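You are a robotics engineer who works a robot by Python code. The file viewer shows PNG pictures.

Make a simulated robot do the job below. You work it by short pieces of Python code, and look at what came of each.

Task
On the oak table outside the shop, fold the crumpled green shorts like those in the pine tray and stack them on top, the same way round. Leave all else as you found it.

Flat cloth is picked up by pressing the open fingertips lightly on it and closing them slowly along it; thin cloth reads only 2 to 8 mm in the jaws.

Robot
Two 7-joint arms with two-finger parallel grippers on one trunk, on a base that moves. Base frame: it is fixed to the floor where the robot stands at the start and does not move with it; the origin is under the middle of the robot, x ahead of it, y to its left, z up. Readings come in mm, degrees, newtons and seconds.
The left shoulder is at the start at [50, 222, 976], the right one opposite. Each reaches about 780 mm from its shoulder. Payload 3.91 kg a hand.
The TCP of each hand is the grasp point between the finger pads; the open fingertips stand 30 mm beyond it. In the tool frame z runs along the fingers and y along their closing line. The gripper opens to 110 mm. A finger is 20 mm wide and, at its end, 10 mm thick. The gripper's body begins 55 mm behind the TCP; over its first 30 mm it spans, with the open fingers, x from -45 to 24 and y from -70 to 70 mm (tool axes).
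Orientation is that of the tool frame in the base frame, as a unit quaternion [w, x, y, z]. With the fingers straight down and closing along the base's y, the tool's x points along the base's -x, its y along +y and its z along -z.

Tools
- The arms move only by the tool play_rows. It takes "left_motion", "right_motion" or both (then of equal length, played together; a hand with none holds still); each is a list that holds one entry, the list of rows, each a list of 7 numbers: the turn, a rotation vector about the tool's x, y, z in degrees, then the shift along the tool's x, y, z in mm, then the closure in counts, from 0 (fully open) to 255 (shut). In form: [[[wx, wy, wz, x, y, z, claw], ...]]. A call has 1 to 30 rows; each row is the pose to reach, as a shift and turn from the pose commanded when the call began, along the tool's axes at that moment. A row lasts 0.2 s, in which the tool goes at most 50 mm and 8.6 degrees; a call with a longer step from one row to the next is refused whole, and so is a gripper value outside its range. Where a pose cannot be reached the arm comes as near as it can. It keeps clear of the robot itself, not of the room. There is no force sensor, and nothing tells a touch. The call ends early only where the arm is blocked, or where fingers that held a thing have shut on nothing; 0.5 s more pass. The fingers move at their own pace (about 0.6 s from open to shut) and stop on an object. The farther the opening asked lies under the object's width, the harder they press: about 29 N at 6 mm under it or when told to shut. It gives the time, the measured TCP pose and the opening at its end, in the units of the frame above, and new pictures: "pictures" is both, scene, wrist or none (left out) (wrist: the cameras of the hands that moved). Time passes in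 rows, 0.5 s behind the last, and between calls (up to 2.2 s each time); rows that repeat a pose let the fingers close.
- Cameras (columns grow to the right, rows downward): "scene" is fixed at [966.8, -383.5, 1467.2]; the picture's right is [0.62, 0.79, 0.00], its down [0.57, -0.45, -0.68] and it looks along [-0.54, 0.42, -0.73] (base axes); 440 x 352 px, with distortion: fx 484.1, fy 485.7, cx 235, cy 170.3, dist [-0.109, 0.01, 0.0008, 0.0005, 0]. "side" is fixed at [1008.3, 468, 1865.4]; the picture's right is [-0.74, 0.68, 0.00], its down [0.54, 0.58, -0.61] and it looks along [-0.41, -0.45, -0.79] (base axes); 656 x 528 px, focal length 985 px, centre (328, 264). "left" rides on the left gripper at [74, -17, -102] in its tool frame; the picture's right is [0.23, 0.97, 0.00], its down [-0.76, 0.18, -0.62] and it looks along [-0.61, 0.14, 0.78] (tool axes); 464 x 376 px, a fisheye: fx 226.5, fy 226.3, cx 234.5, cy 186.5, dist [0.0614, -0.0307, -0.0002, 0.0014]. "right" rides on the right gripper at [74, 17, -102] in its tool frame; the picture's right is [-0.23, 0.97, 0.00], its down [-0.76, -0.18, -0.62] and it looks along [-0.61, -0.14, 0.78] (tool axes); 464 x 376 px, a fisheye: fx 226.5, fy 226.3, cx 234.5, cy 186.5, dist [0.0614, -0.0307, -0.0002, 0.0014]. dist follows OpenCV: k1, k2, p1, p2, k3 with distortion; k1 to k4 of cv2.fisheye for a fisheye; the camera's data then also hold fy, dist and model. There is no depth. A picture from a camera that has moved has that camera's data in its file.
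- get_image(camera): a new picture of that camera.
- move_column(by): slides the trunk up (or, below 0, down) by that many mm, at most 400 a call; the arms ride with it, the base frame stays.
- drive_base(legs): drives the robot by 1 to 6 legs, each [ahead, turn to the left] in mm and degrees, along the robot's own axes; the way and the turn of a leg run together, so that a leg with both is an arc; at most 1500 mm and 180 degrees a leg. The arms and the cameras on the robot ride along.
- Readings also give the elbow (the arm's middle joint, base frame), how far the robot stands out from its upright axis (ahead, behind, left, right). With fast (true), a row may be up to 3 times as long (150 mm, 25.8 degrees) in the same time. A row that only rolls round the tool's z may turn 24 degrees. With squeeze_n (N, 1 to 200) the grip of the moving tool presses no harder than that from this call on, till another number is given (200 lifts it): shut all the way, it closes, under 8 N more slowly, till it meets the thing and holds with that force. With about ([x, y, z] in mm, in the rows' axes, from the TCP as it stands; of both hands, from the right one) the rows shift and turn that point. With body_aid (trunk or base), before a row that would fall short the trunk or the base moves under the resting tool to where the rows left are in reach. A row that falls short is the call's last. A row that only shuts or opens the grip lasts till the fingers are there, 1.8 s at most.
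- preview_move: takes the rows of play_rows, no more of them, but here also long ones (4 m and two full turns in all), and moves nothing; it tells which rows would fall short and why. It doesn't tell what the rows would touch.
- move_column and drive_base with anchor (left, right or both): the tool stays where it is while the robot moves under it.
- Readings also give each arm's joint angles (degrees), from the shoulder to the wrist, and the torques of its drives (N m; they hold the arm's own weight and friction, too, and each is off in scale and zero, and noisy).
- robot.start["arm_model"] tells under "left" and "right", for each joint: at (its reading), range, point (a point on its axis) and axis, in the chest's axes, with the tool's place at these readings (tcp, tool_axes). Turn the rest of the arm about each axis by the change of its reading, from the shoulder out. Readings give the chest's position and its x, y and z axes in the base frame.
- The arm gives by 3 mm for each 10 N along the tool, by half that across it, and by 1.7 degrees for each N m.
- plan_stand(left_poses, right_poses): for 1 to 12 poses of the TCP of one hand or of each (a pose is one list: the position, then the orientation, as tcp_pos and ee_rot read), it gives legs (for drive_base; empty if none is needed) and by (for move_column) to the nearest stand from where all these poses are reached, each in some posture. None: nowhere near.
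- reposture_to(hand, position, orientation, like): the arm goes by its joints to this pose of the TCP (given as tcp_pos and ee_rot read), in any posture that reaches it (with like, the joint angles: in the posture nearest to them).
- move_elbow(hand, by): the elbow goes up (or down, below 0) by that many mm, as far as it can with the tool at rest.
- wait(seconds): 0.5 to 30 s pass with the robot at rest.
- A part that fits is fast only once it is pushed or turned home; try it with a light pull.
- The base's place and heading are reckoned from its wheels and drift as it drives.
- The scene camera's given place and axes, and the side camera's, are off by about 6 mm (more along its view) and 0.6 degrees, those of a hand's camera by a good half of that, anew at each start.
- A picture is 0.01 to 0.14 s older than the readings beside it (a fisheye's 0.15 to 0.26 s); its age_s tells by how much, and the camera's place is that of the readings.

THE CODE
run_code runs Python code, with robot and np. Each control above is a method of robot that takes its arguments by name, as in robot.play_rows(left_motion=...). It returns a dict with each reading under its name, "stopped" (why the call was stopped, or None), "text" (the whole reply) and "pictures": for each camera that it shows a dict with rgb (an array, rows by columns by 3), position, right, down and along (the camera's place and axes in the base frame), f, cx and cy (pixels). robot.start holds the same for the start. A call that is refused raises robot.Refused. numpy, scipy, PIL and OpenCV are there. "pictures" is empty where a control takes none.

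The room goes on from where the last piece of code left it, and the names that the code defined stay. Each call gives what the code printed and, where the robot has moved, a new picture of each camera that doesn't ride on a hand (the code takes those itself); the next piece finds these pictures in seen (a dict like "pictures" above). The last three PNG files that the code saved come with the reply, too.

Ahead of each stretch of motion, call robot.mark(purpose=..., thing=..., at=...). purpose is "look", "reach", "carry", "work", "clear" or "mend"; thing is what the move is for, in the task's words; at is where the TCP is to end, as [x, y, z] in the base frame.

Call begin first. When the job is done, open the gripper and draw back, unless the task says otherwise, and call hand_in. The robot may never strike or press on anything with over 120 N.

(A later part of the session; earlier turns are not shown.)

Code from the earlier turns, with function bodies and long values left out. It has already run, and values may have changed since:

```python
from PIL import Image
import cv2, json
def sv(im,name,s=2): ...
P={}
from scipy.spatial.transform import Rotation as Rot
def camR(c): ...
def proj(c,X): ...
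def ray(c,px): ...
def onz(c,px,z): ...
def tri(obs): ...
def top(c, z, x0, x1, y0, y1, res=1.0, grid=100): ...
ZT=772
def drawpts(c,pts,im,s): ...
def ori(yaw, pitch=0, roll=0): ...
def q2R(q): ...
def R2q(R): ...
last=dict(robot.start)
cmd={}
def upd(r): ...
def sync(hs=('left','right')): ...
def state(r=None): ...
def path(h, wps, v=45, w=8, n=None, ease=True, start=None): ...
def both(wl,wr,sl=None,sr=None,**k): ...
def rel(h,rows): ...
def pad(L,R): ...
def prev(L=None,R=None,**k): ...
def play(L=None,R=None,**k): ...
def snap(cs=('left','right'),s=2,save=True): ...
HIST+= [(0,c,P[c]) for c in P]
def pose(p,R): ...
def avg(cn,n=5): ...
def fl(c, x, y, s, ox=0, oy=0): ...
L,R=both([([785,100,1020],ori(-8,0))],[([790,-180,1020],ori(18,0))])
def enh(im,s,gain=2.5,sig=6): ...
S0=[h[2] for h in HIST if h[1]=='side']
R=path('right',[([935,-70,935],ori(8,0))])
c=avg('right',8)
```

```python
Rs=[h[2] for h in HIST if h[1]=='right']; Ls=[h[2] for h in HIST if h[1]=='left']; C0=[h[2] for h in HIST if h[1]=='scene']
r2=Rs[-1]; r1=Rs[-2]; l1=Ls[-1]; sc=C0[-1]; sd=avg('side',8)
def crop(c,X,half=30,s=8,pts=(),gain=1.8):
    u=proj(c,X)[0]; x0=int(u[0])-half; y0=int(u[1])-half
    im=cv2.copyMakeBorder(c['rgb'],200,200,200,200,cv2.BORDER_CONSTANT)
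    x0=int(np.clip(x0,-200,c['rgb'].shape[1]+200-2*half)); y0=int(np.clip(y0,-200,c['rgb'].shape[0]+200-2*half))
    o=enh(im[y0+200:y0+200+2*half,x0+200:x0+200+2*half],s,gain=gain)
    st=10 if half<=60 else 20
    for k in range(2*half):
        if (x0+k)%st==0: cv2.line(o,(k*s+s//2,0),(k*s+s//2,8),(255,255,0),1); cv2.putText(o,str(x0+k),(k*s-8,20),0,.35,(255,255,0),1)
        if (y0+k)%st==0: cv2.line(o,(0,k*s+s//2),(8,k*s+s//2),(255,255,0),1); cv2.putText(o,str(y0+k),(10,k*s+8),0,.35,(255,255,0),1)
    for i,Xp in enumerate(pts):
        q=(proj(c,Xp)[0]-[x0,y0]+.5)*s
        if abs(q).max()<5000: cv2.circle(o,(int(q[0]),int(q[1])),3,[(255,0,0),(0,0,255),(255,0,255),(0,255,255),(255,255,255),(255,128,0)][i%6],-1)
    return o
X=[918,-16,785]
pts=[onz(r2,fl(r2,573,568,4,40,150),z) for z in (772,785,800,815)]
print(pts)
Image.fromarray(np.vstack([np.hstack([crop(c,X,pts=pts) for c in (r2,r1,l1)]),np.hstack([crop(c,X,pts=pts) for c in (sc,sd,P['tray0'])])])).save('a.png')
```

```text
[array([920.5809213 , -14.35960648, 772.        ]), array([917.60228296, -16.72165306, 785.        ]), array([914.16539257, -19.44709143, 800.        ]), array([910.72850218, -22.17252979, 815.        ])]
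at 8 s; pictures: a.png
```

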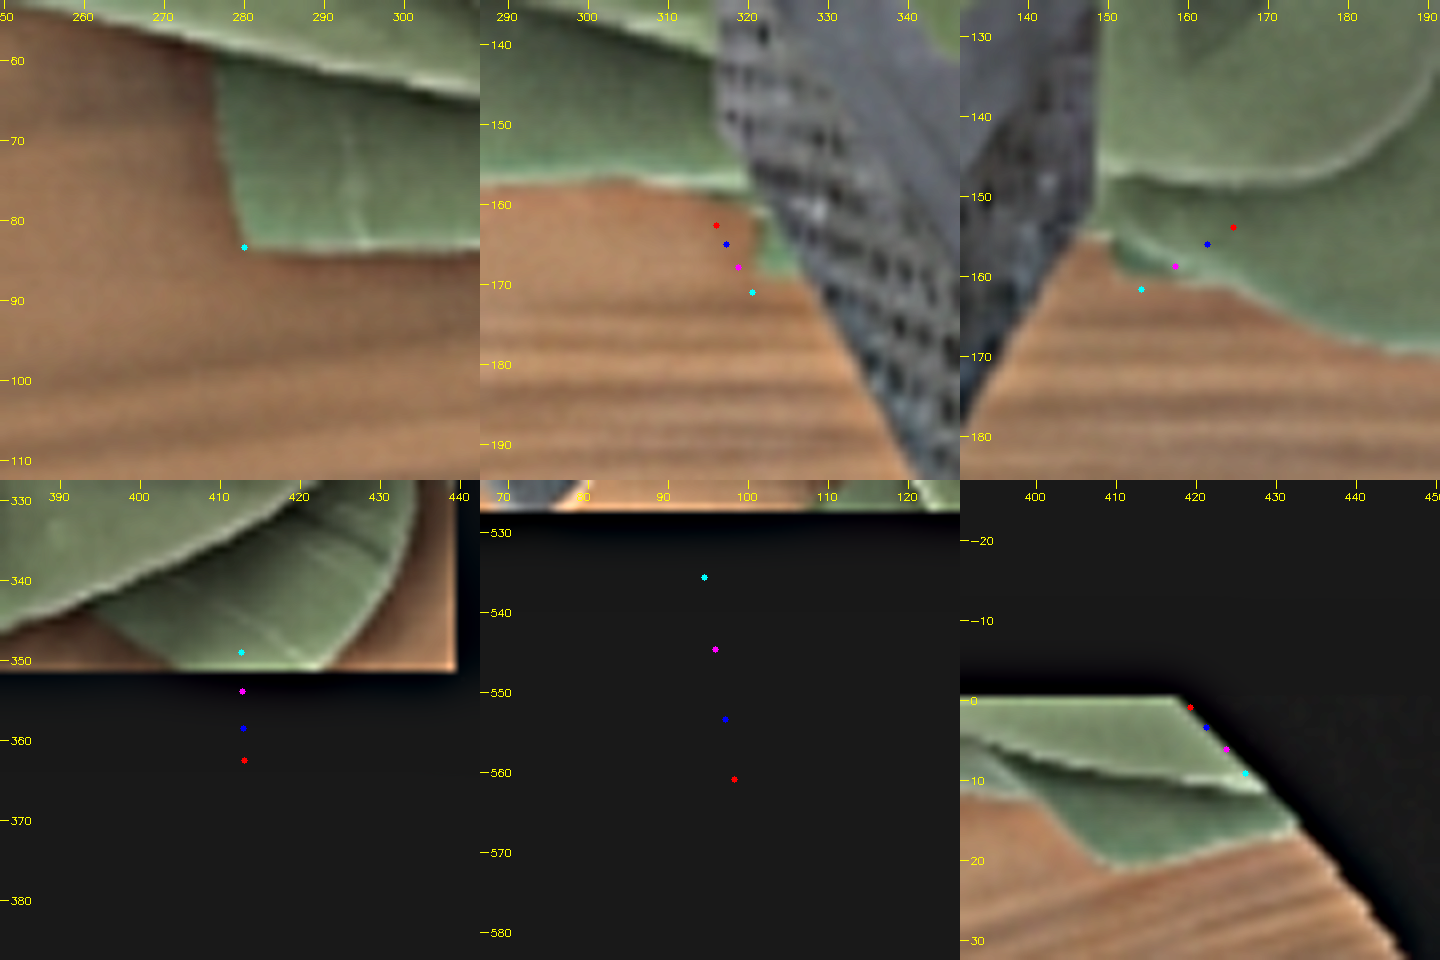

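```python
from scipy.optimize import least_squares
AM=robot.start['arm_model']
def fk(h,q,full=False):
    m=AM[h]; R=np.eye(3); t=np.zeros(3); pts=[]
    for i in range(7):
        a=np.array(m['axis'][i]); a=a/np.linalg.norm(a); p=np.array(m['point'][i])
        pts.append(R@p+t)
        Ri=Rot.from_rotvec(a*np.radians(q[i]-m['at'][i])).as_matrix()
        t=t+R@(p-Ri@p); R=R@Ri
    C=np.array(last['chest axes']).T; c0=np.array(last['chest position'])
    p=C@(R@np.array(m['tcp'])+t)+c0; Rt=Rot.from_matrix(C@R@np.array(m['tool_axes']).T)
    return (p,Rt,[C@x+c0 for x in pts]) if full else (p,Rt)
def ik(h,p,R,q0=None,wq=0.02):
    q0=np.array(q0 if q0 is not None else last[h+'_joint angles'],float); rg=np.array(AM[h]['range'])
    def f(q):
        a,b=fk(h,q); return np.r_[a-p,(b.inv()*R).as_rotvec()*250,wq*(q-q0)]
    s=least_squares(f,np.clip(q0,rg[:,0]+2.1,rg[:,1]-2.1),bounds=(rg[:,0]+2,rg[:,1]-2))
    return s.x,np.linalg.norm(s.fun[:6])
print(fk('right',last['right_joint angles'])[0],fk('left',last['left_joint angles'])[0])
# table height from wood grain seen by two hand views
def ncc_h(a,b,box,zs):
    out=[]
    for z in zs:
        A=top(a,z,*box,res=1.5,grid=0).astype(np.float32).mean(2); B=top(b,z,*box,res=1.5,grid=0).astype(np.float32).mean(2)
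        A=cv2.GaussianBlur(A,(0,0),1)-cv2.GaussianBlur(A,(0,0),8); B=cv2.GaussianBlur(B,(0,0),1)-cv2.GaussianBlur(B,(0,0),8)
        out.append((A*B).sum()/np.sqrt((A*A).sum()*(B*B).sum()))
    return zs[int(np.argmax(out))],round(float(max(out)),2)
zs=np.arange(750,795,1.)
print(ncc_h(r1,r2,(950,1100,-150,-50),zs),ncc_h(r1,r2,(850,960,-320,-210),zs),ncc_h(l1,Ls[1],(800,1000,150,260),zs))
# waist edge slope
n=np.cross(ray(r2,(276.5,59)),ray(r2,(280,83.5))); 
for px in [(394,343),(404,350)]:
    d=ray(sc,px); o=np.array(sc['position']); print(o+d*((np.array(r2['position'])-o)@n)/(d@n))
def frame(z,y):
    z=np.array(z,float); z/=np.linalg.norm(z); y=np.array(y,float); y-=z*(y@z); y/=np.linalg.norm(y)
    return Rot.from_matrix(np.array([np.cross(y,z),y,z]).T)
def dirv(yaw,tilt): a,t=np.radians([yaw,tilt]); return np.array([np.cos(a)*np.sin(t),np.sin(a)*np.sin(t),-np.cos(t)])
G=frame(dirv(100,48),[0,0,1]); print(G.as_matrix().round(2))
print(ik('right',np.array([905,-18,815]),G))
```

```text
[934.84836634 -68.95785809 934.88086808] [ 785.02140489  100.06140311 1020.63134524]
(np.float64(794.0), 0.61) (np.float64(794.0), 0.61) (np.float64(783.0), 0.75)
[884.45101318 -21.4212694  788.26128519]
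[901.26921193 -19.78463014 790.96615036]
[[-0.98 -0.12 -0.13]
 [-0.17  0.66  0.73]
 [ 0.    0.74 -0.67]]
(array([  90.98779607,   31.74906816,  -99.25840454,   63.947216  ,
        -38.55388054,   64.79554997, -166.66853828]), np.float64(0.009304112080309443))
at 8 s; pictures: none, as the robot has not moved
```

```python
def corr_cam(c,d):
    # d: 3 rotations (deg) and 3 shifts (mm) in the camera's own axes
    o=dict(c); Rm=camR(c); u,_,vt=np.linalg.svd(Rm); Rm=u@vt
    o['position']=np.array(c['position'],float)+np.array(d[3:6])@Rm
    Rn=Rot.from_rotvec(np.radians(d[:3])).as_matrix().T@Rm
    o['right'],o['down'],o['along']=Rn; return o
def move_cam(c,b,ctr=(344,16,0)):
    o=dict(c); Rz=Rot.from_euler('z',b[2],degrees=True); ctr=np.array(ctr,float)
    o['position']=Rz.apply(np.array(c['position'])-ctr)+ctr+[b[0],b[1],0]
    for k in('right','down','along'): o[k]=Rz.apply(c[k])
    return o
views=[('scene',C0[0],0),('side',S0[0],0),('left',Ls[0],0),('right',Rs[0],0),('right',P['tray0'],0),('left',Ls[1],1),('right',P['tray1'],1),('left',l1,1),('right',r1,1),('right',r2,1)]
idx={'left':0,'right':6,'scene':12,'side':18}
def vcam(v,x):
    n,c,mv=v; o=corr_cam(c,x[idx[n]:idx[n]+6])
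    if not mv: o=move_cam(o,x[24:27])   # all in the frame that the robot reckons now
    return o
def woodmask(im):
    f=cv2.GaussianBlur(im,(0,0),1.5).astype(float); return (f[...,0]>f[...,1]*1.22)&(f[...,0]>f[...,2]*1.5)&(f[...,0]>70)
BOX=(470,1250,-520,420); RES=1.5
def intable(x,y): u=(x-490)*.995+y*.0976; return (15<u<740) and y<410+0.098*(x-450)
def matches(x):
    z=x[27]; cams=[vcam(v,x) for v in views]; T=[top(c,z,*BOX,res=RES,grid=0) for c in cams]
    Ms=[cv2.erode(woodmask(t).astype(np.uint8),np.ones((9,9))) for t in T]
    G=[]
    for t in T:
        g=np.log(t.astype(np.float32).mean(2)+5); G.append(cv2.GaussianBlur(g,(0,0),1.5)-cv2.GaussianBlur(g,(0,0),7))
    out=[]; h=28; S=10
    for i in range(len(views)):
      for j in range(i+1,len(views)):
        for r in range(h+S,T[0].shape[0]-h-S,30):
          for cc in range(h+S,T[0].shape[1]-h-S,30):
            X=np.array([BOX[1]-r*RES,BOX[3]-cc*RES,z])
            if not intable(X[0],X[1]): continue
            if Ms[i][r-h:r+h,cc-h:cc+h].mean()<.99 or Ms[j][r-h-4:r+h+4,cc-h-4:cc+h+4].mean()<.99: continue
            m=cv2.matchTemplate(G[j][r-h-S:r+h+S,cc-h-S:cc+h+S],G[i][r-h:r+h,cc-h:cc+h],cv2.TM_CCOEFF_NORMED)
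            a,b=np.unravel_index(m.argmax(),m.shape)
            if m.max()<.7 or not(0<a<2*S and 0<b<2*S): continue
            g=np.array([m[a+1,b]-m[a-1,b],m[a,b+1]-m[a,b-1]])/2
            H=-np.array([[m[a+1,b]+m[a-1,b]-2*m[a,b],(m[a+1,b+1]+m[a-1,b-1]-m[a+1,b-1]-m[a-1,b+1])/4],[0,m[a,b+1]+m[a,b-1]-2*m[a,b]]]); H[1,0]=H[0,1]
            if np.linalg.eigvalsh(H).min()<=1e-4: continue
            d=np.array([a-S,b-S])+np.clip(np.linalg.solve(H,g),-1,1)
            Y=X-np.r_[d*RES,0]
            out.append((i,j,proj(cams[i],X)[0],proj(cams[j],Y)[0],np.linalg.cholesky(H/H.max()).T))
    return out
sig=np.r_[[.3]*3,[3]*3,[.3]*3,[3]*3,[.5]*3,[5,5,9],[.5]*3,[5,5,9],5,5,.5]
def solve(x,M):
    rays=[(camR(views[i][1])@ray(views[i][1],p),camR(views[j][1])@ray(views[j][1],q)) for i,j,p,q,W in M]
    I=np.array([m[0] for m in M]); J=np.array([m[1] for m in M]); A=np.array([r[0] for r in rays]); B=np.array([r[1] for r in rays]); W=np.array([m[4] for m in M])
    def f(x):
        cams=[vcam(v,x) for v in views]; Rm=np.array([camR(c) for c in cams]); Pp=np.array([c['position'] for c in cams])
        def hit(I,A):
            d=np.einsum('ni,nij->nj',A,Rm[I]); return (Pp[I]+d*((x[27]-Pp[I][:,2])/d[:,2])[:,None])[:,:2]
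        e=np.einsum('nij,nj->ni',W,hit(I,A)-hit(J,B))
        return np.r_[e.ravel()/1.5,x[:27]/sig]
    s=least_squares(f,x,loss='soft_l1'); C=np.linalg.inv(s.jac.T@s.jac)
    return s.x,np.median(abs(s.fun[:-27]))*1.5,np.sqrt(np.diag(C))
x=np.zeros(28); x[27]=785
for it in range(4):
    M=matches(x); x,e,sd_=solve(x,M); print(len(M),e,x[27],sd_[27])
print(x[:24].reshape(4,6).round(2),x[24:].round(2))
from collections import Counter; print(Counter((m[0],m[1]) for m in M))
```

```text
80 0.24656646842083943 799.084738468284 3.2919379684609025
192 0.2849907940451548 804.8774764273911 3.034479879583359
208 0.2605365309458939 801.9928539392055 3.0015195759525723
210 0.25383401265117694 801.9851462943345 3.0159526617937447
[[ 1.50e-01 -1.40e-01 -1.40e-01 -1.13e+00 -6.64e+00 -9.01e+00]
 [ 2.50e-01 -1.30e-01 -1.70e-01 -9.38e+00 -5.02e+00 -1.16e+01]
 [ 9.30e-01 -5.80e-01  4.50e-01 -5.97e+00 -5.63e+00  2.20e-01]
 [ 4.40e-01  1.30e-01 -1.00e-02  4.00e-01 -6.40e-01 -5.37e+00]] [-6.9000e-01 -4.4900e+00 -1.2000e-01  8.0199e+02]
Counter({(4, 9): 21, (0, 1): 17, (0, 2): 15, (7, 9): 15, (0, 3): 12, (4, 8): 12, (5, 7): 12, (2, 3): 10, (1, 2): 9, (4, 7): 9, (7, 8): 8, (1, 3): 7, (3, 7): 7, (5, 8): 7, (8, 9): 7, (2, 7): 6, (2, 9): 6, (1, 8): 5, (2, 4): 5, (4, 5): 5, (5, 9): 5, (3, 5): 4, (0, 8): 2, (1, 7): 2, (2, 8): 1, (4, 6): 1})
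at 8 s; pictures: none, as the robot has not moved
```

```python
def toolpt(h,v):
    return np.array(last[h+'_tcp_pos'])+q2R(last[h+'_ee_rot']).apply(v)
rows=[]
for h in ('left','right'):
    c=avg(h,8); ims=[]
    for s_ in (1,-1):
        pts=[toolpt(h,v) for v in [(10,55*s_,30),(-10,55*s_,30),(10,65*s_,30),(10,55*s_,0),(-10,55*s_,0),(10,55*s_,-30)]]
        ims.append(crop(c,toolpt(h,(0,58*s_,8)),half=42,s=7,pts=pts))
    rows.append(np.hstack(ims))
    Rt=q2R(last[h+'_ee_rot']); print(Rt.inv().apply(c['position']-np.array(last[h+'_tcp_pos'])))
Image.fromarray(np.vstack(rows)).save('a.png')
```

```text
[  75.13031597  -17.32872084 -101.30548384]
[  73.7078116    18.0377814  -100.90280943]
at 8 s; pictures: a.png
```

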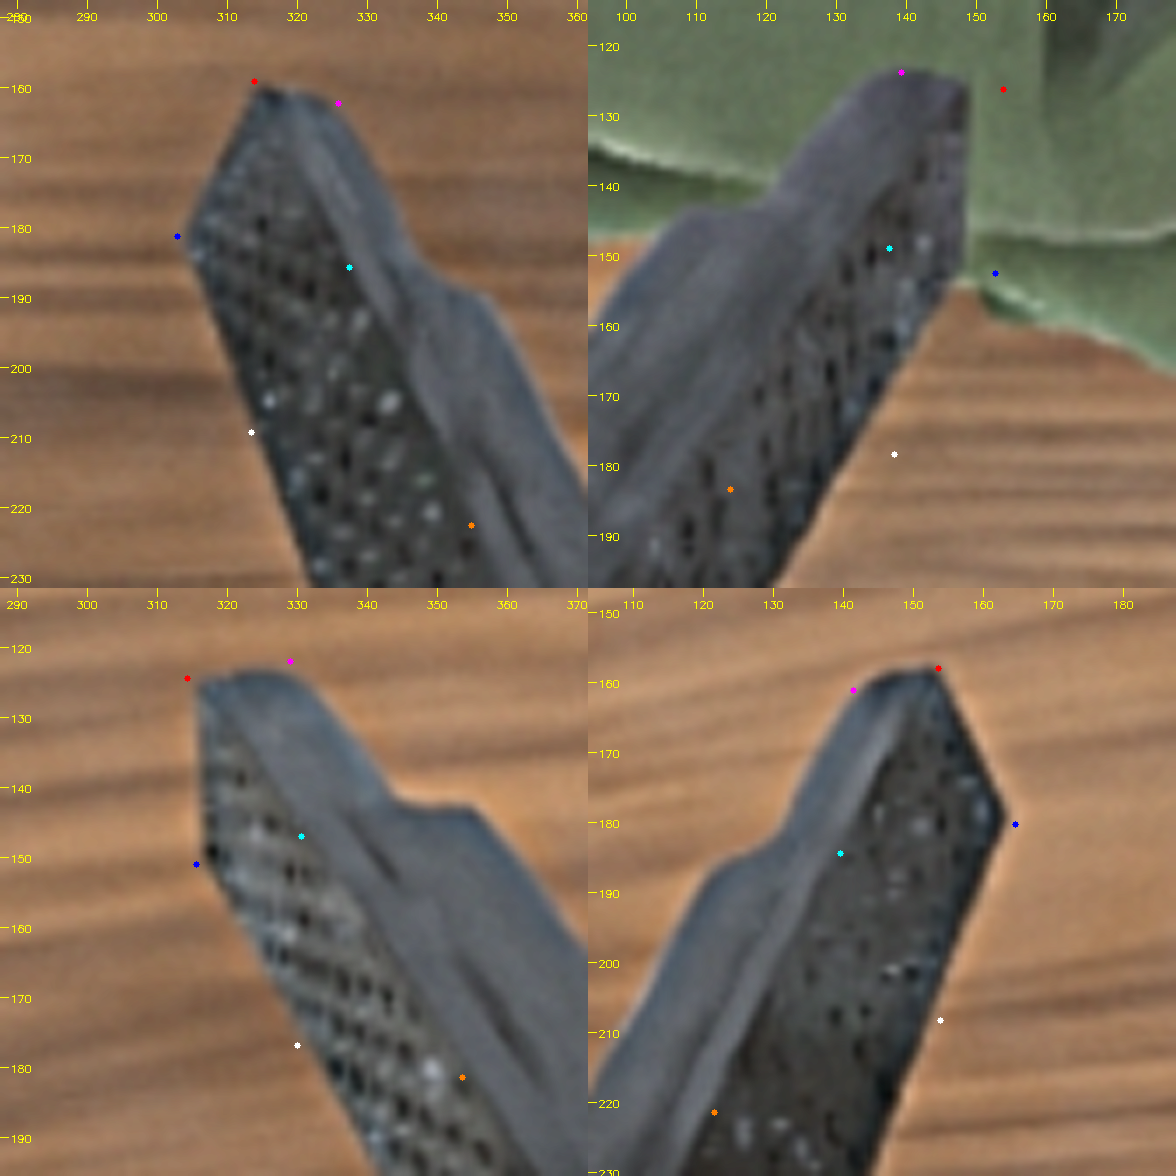

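```python
FT=[]
for h,obs in (('left',[((10,55,30),(314.5,159.7)),((-10,55,30),(304,182)),((10,-55,30),(149,125.5)),((-10,-55,30),(148.7,152.5))]),('right',[((10,55,30),(315.7,124.8)),((-10,55,30),(316.8,150.5)),((10,-55,30),(153.5,157.7)),((-10,-55,30),(163.3,179.5))])):
    for v,px in obs: FT.append((h,P[h],toolpt(h,v),np.array(px)))
def solve(x,M):
    rays=[(camR(views[i][1])@ray(views[i][1],p),camR(views[j][1])@ray(views[j][1],q)) for i,j,p,q,W in M]
    I=np.array([m[0] for m in M]); J=np.array([m[1] for m in M]); A=np.array([r[0] for r in rays]); B=np.array([r[1] for r in rays]); W=np.array([m[4] for m in M])
    def f(x):
        cams=[vcam(v,x) for v in views]; Rm=np.array([camR(c) for c in cams]); Pp=np.array([c['position'] for c in cams])
        def hit(I,A):
            d=np.einsum('ni,nij->nj',A,Rm[I]); return (Pp[I]+d*((x[27]-Pp[I][:,2])/d[:,2])[:,None])[:,:2]
        e=np.einsum('nij,nj->ni',W,hit(I,A)-hit(J,B)).ravel()/1.5
        e=np.sign(e)*np.sqrt(np.log1p(e*e))
        ft=np.concatenate([proj(corr_cam(c,x[idx[h]:idx[h]+6]),X)[0]-px for h,c,X,px in FT])/0.8
        return np.r_[e,ft,x[:27]/sig]
    s=least_squares(f,x); C=np.linalg.inv(s.jac.T@s.jac)
    return s.x,np.median(abs(s.fun[:-43]))*1.5,np.sqrt(np.diag(C))
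x=np.zeros(28); x[27]=792
for it in range(4):
    M=matches(x); x,e,sd_=solve(x,M); print(len(M),e,x[27],sd_[27])
np.set_printoptions(suppress=True)
print(x[:24].reshape(4,6).round(2),x[24:].round(2))
ims=[top(vcam(views[i],x),x[27],400,1400,-1100,500,res=2.3) for i in (0,1,4,8)]
Image.fromarray(np.vstack([np.hstack(ims[:2]),np.hstack(ims[2:])])).save('top.png')
```

```text
117 0.3222137703455229 795.5653218008647 1.1870024867814737
167 0.25265487215120586 795.5799807026193 1.1234216360160334
193 0.4884106762132125 793.8718956208837 1.0310220483629329
210 0.5245712878669815 793.3298059595053 0.9885229289575168
[[  0.41  -0.3   -0.63   2.61   0.05   3.86]
 [  0.37   0.09  -0.77  -0.62   1.81  -0.5 ]
 [  0.42  -0.25  -0.5    0.38  -1.31  -5.97]
 [ -0.11  -0.2   -0.43  -0.26   1.84 -19.45]] [ -3.98   2.44  -0.73 793.33]
at 8 s; pictures: top.png
```

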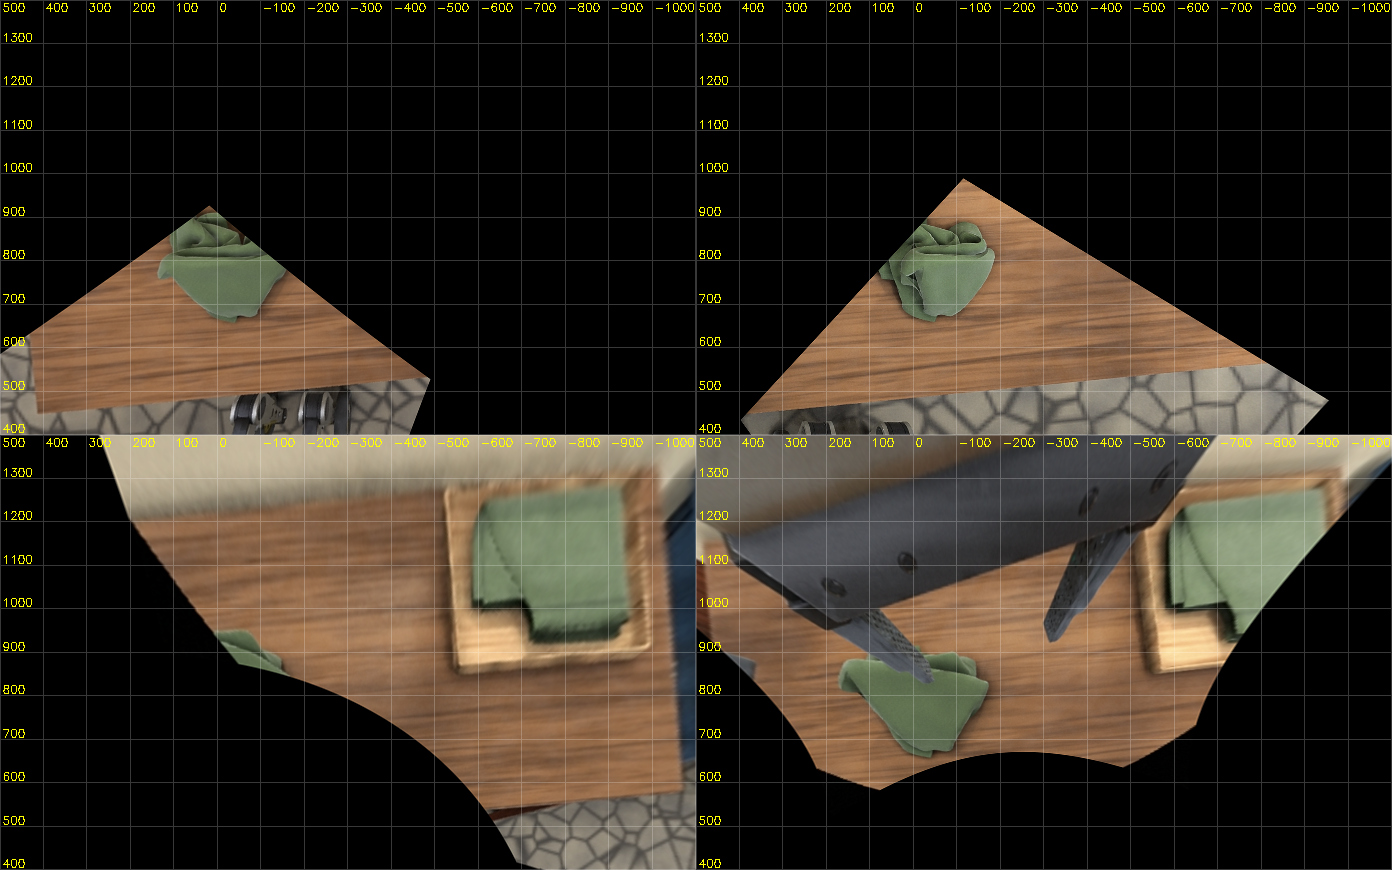

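```python
XC=x.copy(); ZT=793.3
def fix(n,c):
    o=corr_cam(c,XC[idx[n]:idx[n]+6])
    return move_cam(o,XC[24:27]) if n in('scene','side') else o
def avg(cn,n=6):
    ps=[robot.get_image(camera=cn)['pictures'][cn] for i in range(n)]
    c=dict(ps[-1]); c['rgb']=np.mean([p['rgb'].astype(float) for p in ps],0).round().astype(np.uint8)
    RAW.append((last['time_s'],cn,c)); c=fix(cn,c); P[cn]=c; HIST.append((last['time_s'],cn,c)); return c
RAW=[]
f2,f1,fl1,fsc,fsd=fix('right',r2),fix('right',r1),fix('left',l1),fix('scene',sc),fix('side',sd)
print(tri([(f2,(280,83.5)),(f1,(321.5,169.3)),(fsc,(412,355))]))
Image.fromarray(top(f2,805,840,980,-100,100,res=.2,grid=10)).save('top.png')
```

```text
(array([908.10177607, -22.62823947, 810.07808181]), [np.float64(3.0), np.float64(1.6), np.float64(2.0)])
at 8 s; pictures: top.png
```

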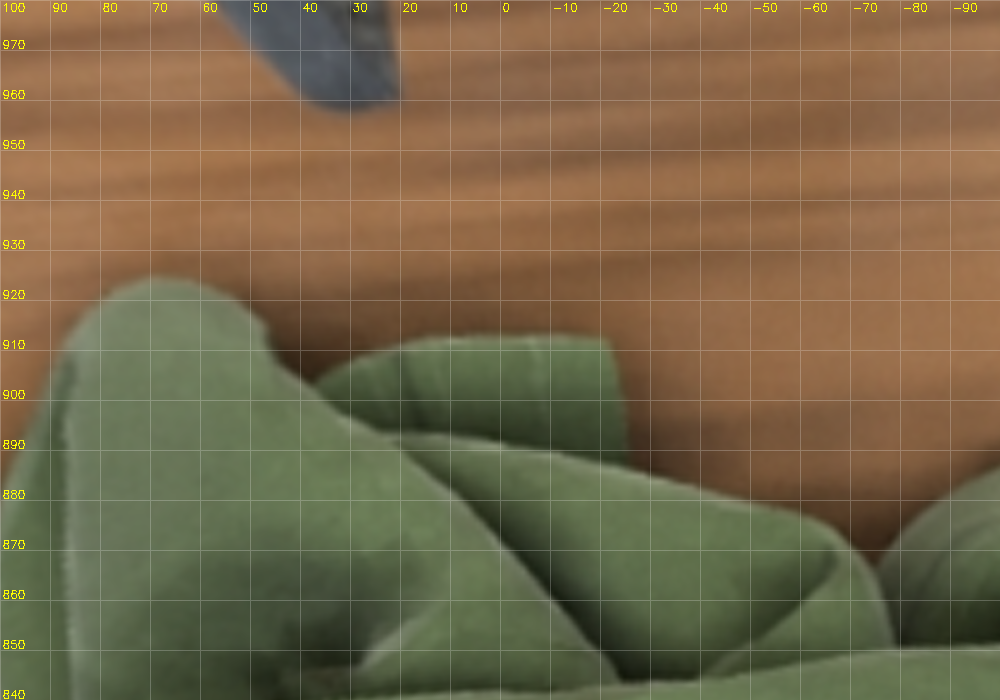

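```python
def cw(w): return 255*(1-w/110)
robot.mark(purpose='reach',thing='waistband corner of the green shorts',at=[901,-8,822])
L,R=both([([715,300,1050],ori(-45,20))],[([905,-14,895],ori(1,0),cw(48)),([902,-8,848],ori(0,0),cw(48))])
prev(L,R); play(L,R)
c=avg('right',6)
Image.fromarray(crop(c,[902,-8,805],half=70,s=6,pts=[[902,-32,795],[902,16,795],[912,-32,795],[892,-32,795],[912,16,795],[892,16,795]])[::-1,::-1]).save('a.png')
```

```text
preview 7 rows: every row is in reach
["left joints allow a turn about the tool's z of: [170.0, -180.0]", "right joints allow a turn about the tool's z of: [310.0, -40.0]"]
t 10.3 stopped None base [343.0, 17.8, 5.5] chest [343.4, 15.3, 977.6]
  left [ 715.1  300.6 1050.2] err [0.1 0.6 0.2] 0.2 w 110.0 q [133.3, 60.3, -95.1, 101.0, 120.6, -96.9, -3.4] elb [468.0, 501.0, 1089.0]
  right [902.3  -7.5 848.5] err [0.3 0.5 0.5] 0.3 w 48.0 q [111.1, 9.6, -118.8, 59.6, -59.2, 80.7, -132.6] elb [696.0, -206.0, 1075.0]
at 10 s; pictures: scene, side, a.png
```

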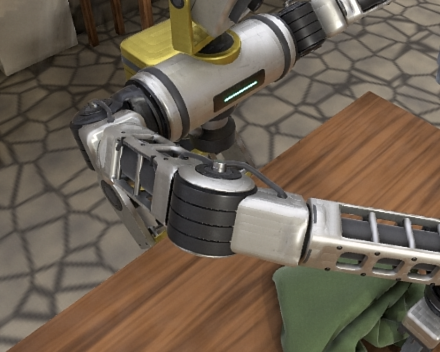

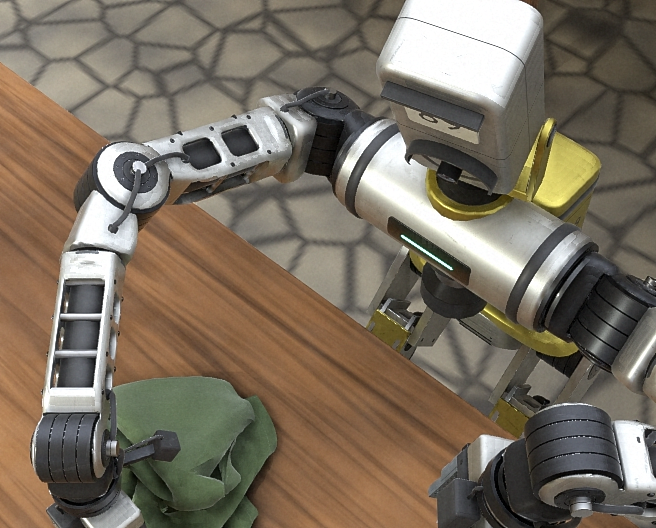

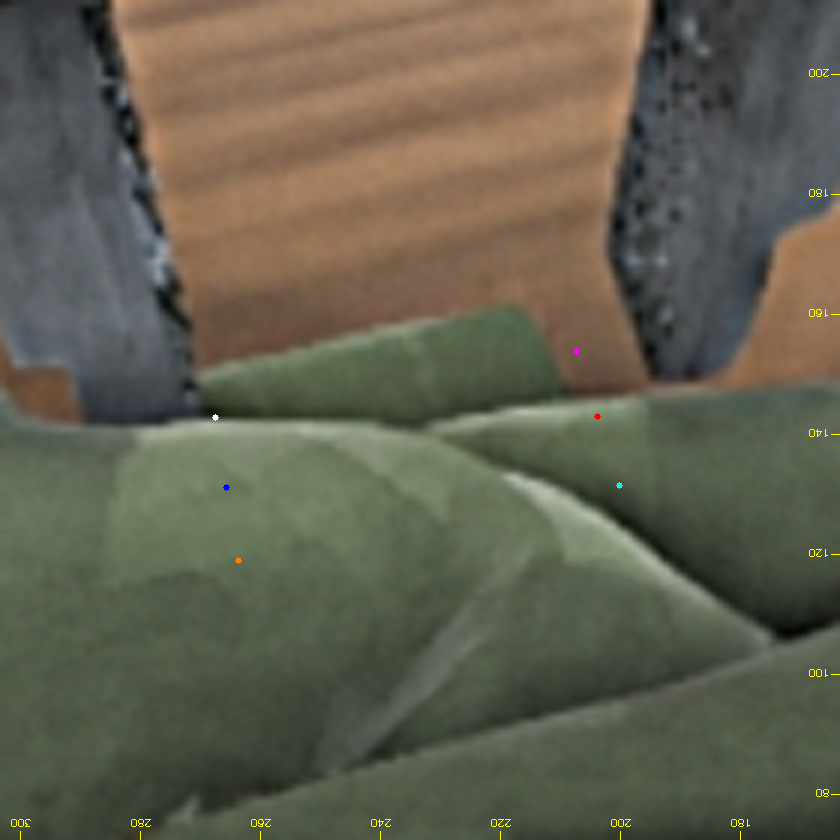

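```python
print(tri([(f2,(280,83.5)),(P['right'],(217,161.5))]))
r=play(R=path('right',[([902,-8,822],)],v=14,ease=False))
print(last['right_joint torques'])
```

```text
(array([911.14492346, -22.83902399, 810.63337068]), [np.float64(0.2), np.float64(0.2)])
["right joints allow a turn about the tool's z of: [310.0, -40.0]"]
t 11.2 stopped None base [342.9, 17.7, 5.5] chest [342.1, 15.2, 977.9]
  left [ 714.   300.2 1050.6] err [-1.   0.2  0.6] 0.1 w 110.0 q [133.2, 60.2, -95.2, 101.0, 120.6, -96.8, -3.2] elb [468.0, 500.0, 1090.0]
  right [902.4  -7.4 833.6] err [ 0.4  0.6 11.6] 1.0 w 47.6 q [109.4, 10.4, -118.8, 60.6, -60.2, 78.3, -132.3] elb [699.0, -210.0, 1067.0]
[4.95, -1.33, -0.08, 0.43, -0.18, -0.2, 0.08]
at 11 s; pictures: scene, side
```

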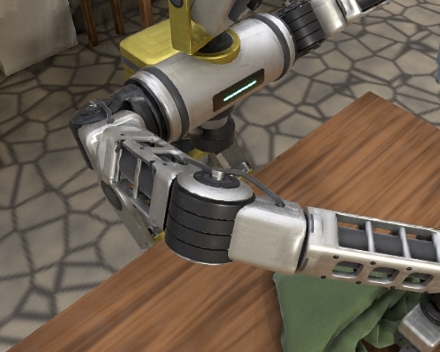

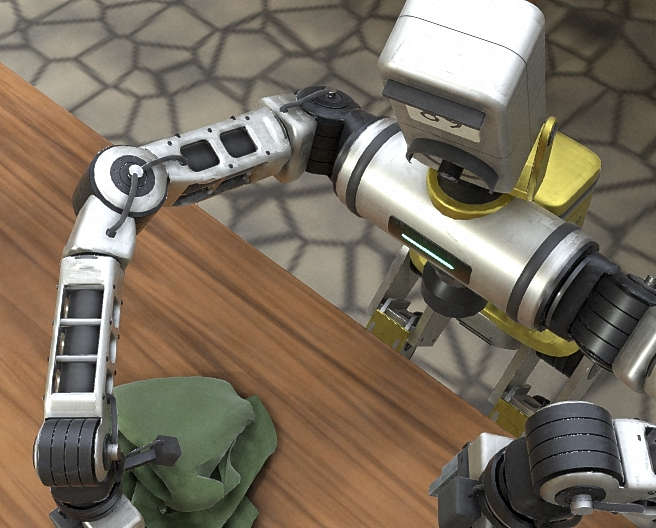

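```python
print((cmd['right'][1].inv()*q2R(last['right_ee_rot'])).as_rotvec(degrees=True))
g=ori(0,0)
R=[(np.array([902,-8,829.5]),g,cw(48))]+[(np.array([902,-8,829.5]),g,cw(w)) for w in (40,31,22,13,4,0,0)]
play(R=R)
c=avg('right',6)
Image.fromarray(crop(c,[902,-8,805],half=70,s=6)[::-1,::-1]).save('a.png')
```

```text
[-0.91670894 -0.34376585 -0.22917724]
["right joints allow a turn about the tool's z of: [310.0, -40.0]"]
t 13.8 stopped None base [343.0, 17.8, 5.5] chest [342.7, 15.4, 977.6]
  left [ 714.6  300.5 1050.5] err [-0.4  0.5  0.5] 0.2 w 110.0 q [133.3, 60.2, -95.2, 100.9, 120.6, -96.9, -3.2] elb [468.0, 500.0, 1090.0]
  right [902.6  -6.3 834.5] err [0.6 1.7 5. ] 0.5 w 6.2 q [109.5, 10.0, -118.6, 60.1, -60.2, 79.0, -132.1] elb [699.0, -208.0, 1067.0]
at 14 s; pictures: scene, side, a.png
```

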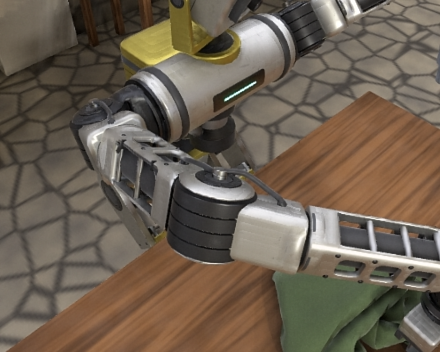

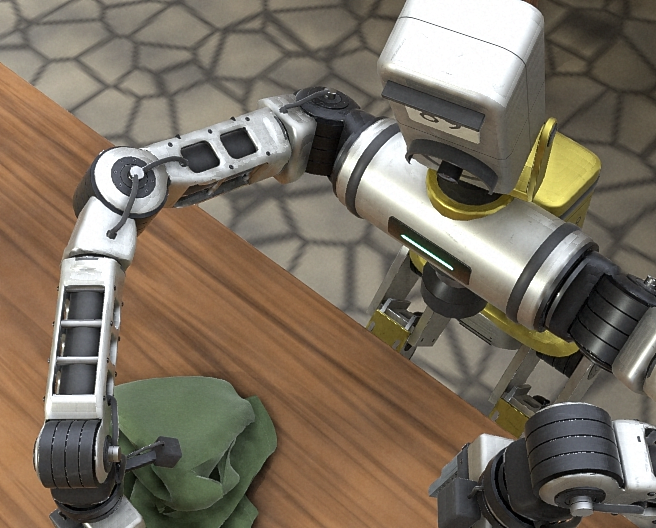

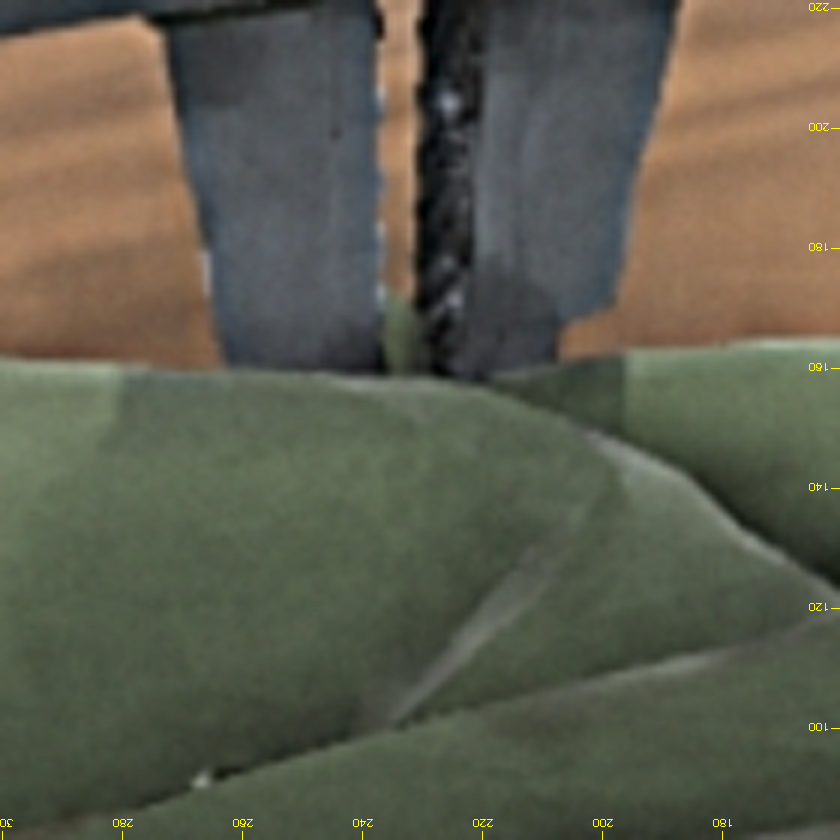

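```python
def solve(x,M,zt=799.,zs=1.0):
    rays=[(camR(views[i][1])@ray(views[i][1],p),camR(views[j][1])@ray(views[j][1],q)) for i,j,p,q,W in M]
    I=np.array([m[0] for m in M]); J=np.array([m[1] for m in M]); A=np.array([r[0] for r in rays]); B=np.array([r[1] for r in rays]); W=np.array([m[4] for m in M])
    def f(x):
        cams=[vcam(v,x) for v in views]; Rm=np.array([camR(c) for c in cams]); Pp=np.array([c['position'] for c in cams])
        def hit(I,A):
            d=np.einsum('ni,nij->nj',A,Rm[I]); return (Pp[I]+d*((x[27]-Pp[I][:,2])/d[:,2])[:,None])[:,:2]
        e=np.einsum('nij,nj->ni',W,hit(I,A)-hit(J,B)).ravel()/1.5
        e=np.sign(e)*np.sqrt(np.log1p(e*e))*.6
        ft=np.concatenate([proj(corr_cam(c,x[idx[h]:idx[h]+6]),X)[0]-px for h,c,X,px in FT])/1.0
        return np.r_[e,ft,x[:27]/sig,(x[27]-zt)/zs]
    s=least_squares(f,x); C=np.linalg.inv(s.jac.T@s.jac)
    return s.x,np.median(abs(s.fun[:-44]))*1.5/.6,np.sqrt(np.diag(C))
x=XC.copy(); x[27]=799
for it in range(3):
    M=matches(x); x,e,sd_=solve(x,M); print(len(M),e,x[27],sd_[27])
print(x[:24].reshape(4,6).round(2),x[24:].round(2)); XC=x.copy(); ZT=799.
def fwd(a,R,yaw=5.5):
    # tip the fingers forward (away from the robot) by a degrees
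    ax=Rot.from_euler('z',yaw,degrees=True).apply([0,-1,0]); return Rot.from_rotvec(ax*np.radians(a))*R
wr=[([895,-10,900],ori(-5,0)),([830,-50,1130],fwd(25,ori(-45,0))),([720,-110,1440],fwd(70,ori(-85,0)))]
wl=[([730,330,1030],ori(-85,70))]
L,R=both(wl,wr); prev(L,R)
for h,M_ in(('left',L),('right',R)):
    q=None
    for p,r_,c_ in M_[::3]+[M_[-1]]:
        q,e=ik(h,p,r_,q); print(h,p.round(),q.round(),round(e,1))
```

```text
183 0.39249843920320354 797.9449001995378 0.8556523042087077
186 0.3888981183549084 797.9286020248155 0.8442942908227957
186 0.40720905693540005 797.8764581102243 0.8445648414811825
[[-0.01 -0.39 -0.47  2.53 -0.85  4.07]
 [ 0.26 -0.14 -0.71  0.26  1.32 -0.49]
 [ 0.51 -0.27 -0.16 -1.03 -2.83 -2.21]
 [-0.   -0.2  -0.12 -0.57  0.38 -7.83]] [ -5.63   2.77  -0.24 797.88]
preview 16 rows: every row is in reach
left [ 716.  301. 1049.] [133.  61. -95. 101. 121. -96.  -5.] 0.0
left [ 718.  307. 1045.] [129.  67. -93. 101. 126. -90. -16.] 0.0
left [ 722.  313. 1041.] [124.  71. -92.  99. 133. -85. -29.] 0.0
left [ 724.  319. 1037.] [119.  74. -91.  96. 142. -82. -43.] 0.0
left [ 728.  325. 1033.] [113.  75. -91.  92. 152. -81. -57.] 0.0
left [ 730.  330. 1030.] [108.  74. -90.  88. 161. -84. -69.] 0.0
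left [ 730.  330. 1030.] [108.  74. -90.  88. 161. -84. -69.] 0.0
right [900.  -8. 852.] [ 111.   10. -118.   60.  -59.   81. -131.] 0.0
right [879. -18. 977.] [ 127.   15. -116.   68.  -56.   84. -112.] 0.0
right [ 843.  -42. 1091.] [ 144.   20. -116.   76.  -56.   85.  -89.] 0.0
right [ 804.  -65. 1211.] [ 158.   24. -115.   75.  -58.   85.  -74.] 0.0
right [ 760.  -89. 1334.] [ 168.   24. -111.   67.  -64.   86.  -64.] 0.0
right [ 720. -110. 1440.] [168.  18. -96.  50. -82.  92. -58.] 0.0
right [ 720. -110. 1440.] [168.  18. -96.  50. -82.  92. -58.] 0.0
at 14 s; pictures: scene, side
```

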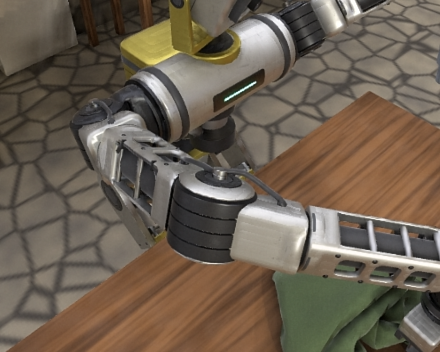

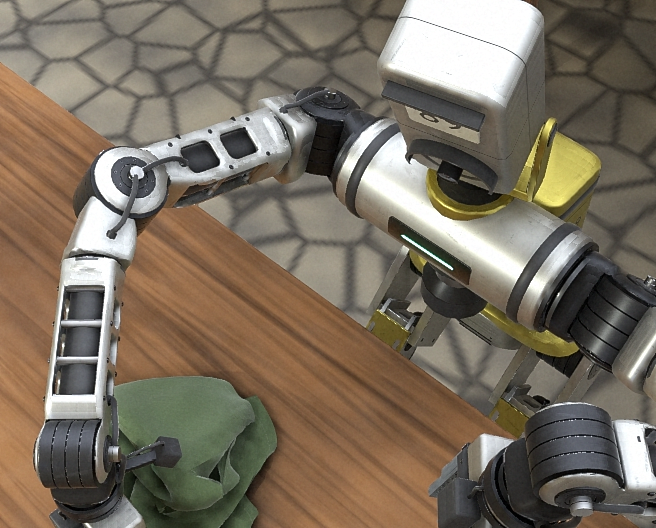

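```python
robot.mark(purpose='work',thing='green shorts: lift by the waistband to hang them out',at=[720,-110,1440])
wl=[([730,330,1030],ori(-85,62))]
L,R=both(wl,wr,v=40); play(L,R)
for c in ('left','right'):
    avg(c,4); sv(P[c]['rgb'][::-1,::-1],c+'.png',2)
```

```text
["left joints allow a turn about the tool's z of: [110.0, -240.0]", "right joints allow a turn about the tool's z of: [230.0, -110.0]"]
t 17.9 stopped None base [343.0, 17.8, 5.5] chest [343.5, 15.4, 976.9]
  left [ 730.3  329.8 1030. ] err [ 0.3 -0.2  0. ] 0.3 w 110.0 q [109.8, 72.1, -88.2, 87.3, 153.6, -86.8, -64.4] elb [448.0, 527.0, 1015.0]
  right [ 720.7 -110.  1440. ] err [ 0.7 -0.   0. ] 0.4 w 4.3 q [165.0, 17.6, -88.3, 48.9, -88.5, 96.0, -57.8] elb [496.0, -264.0, 1257.0]
at 20 s; pictures: scene, side, left.png, right.png
```

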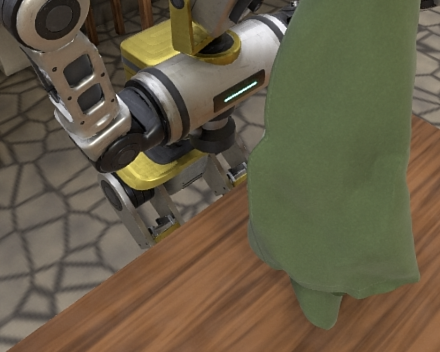

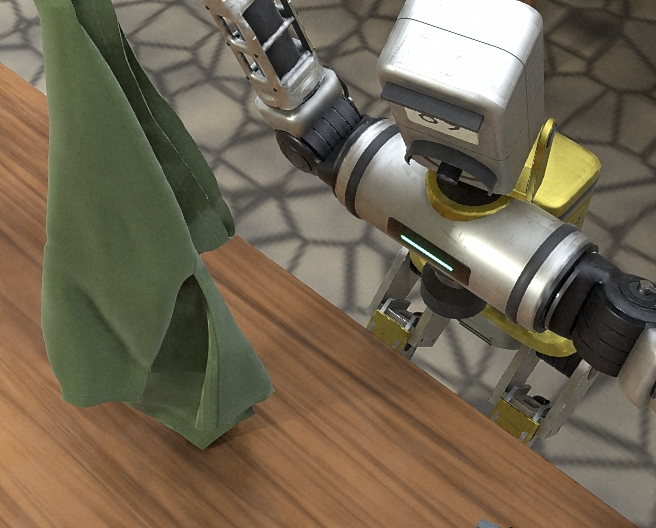

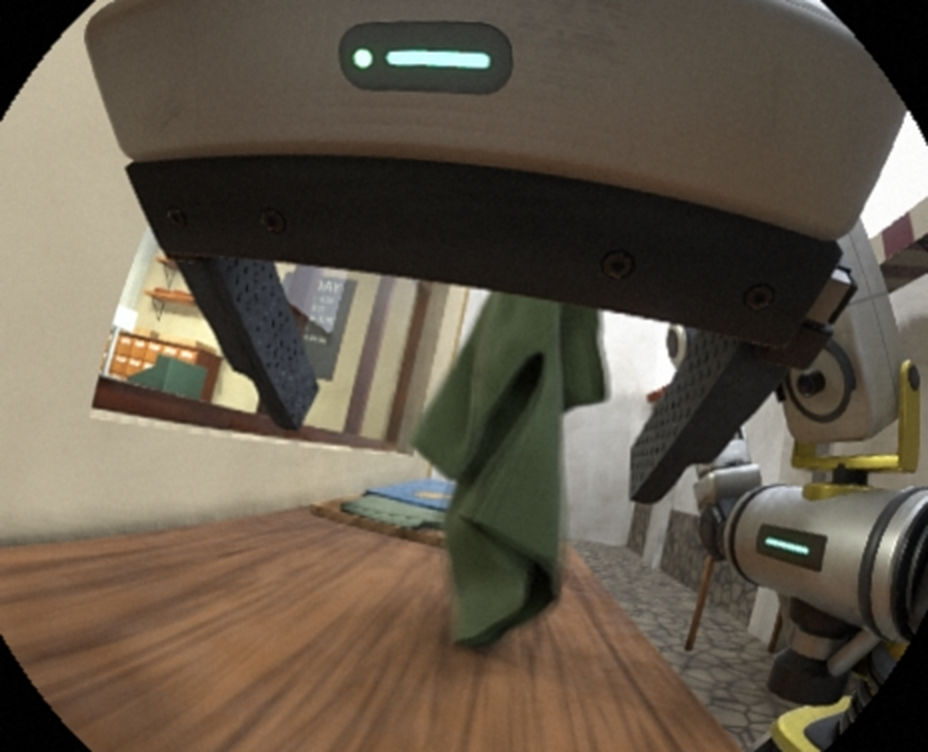

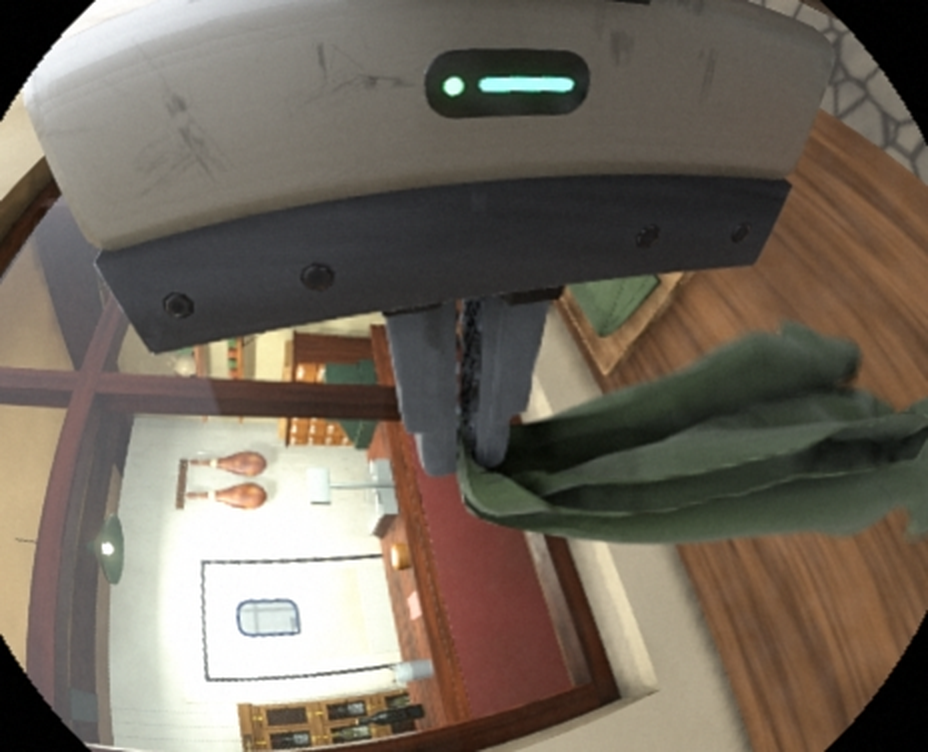

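```python
for c in ('left','right','side','scene'): avg(c,3)
print(last['time_s'])
Image.fromarray(enh(P['side']['rgb'][0:300,20:290],4,gain=2)).save('a.png')
Image.fromarray(enh(P['left']['rgb'][::-1,::-1][130:340,190:330],5,gain=2)).save('b.png')
Image.fromarray(enh(P['right']['rgb'][::-1,::-1][140:300,200:464],5,gain=2)).save('c.png')
```

```text
17.9
at 23 s; pictures: a.png, b.png, c.png
```

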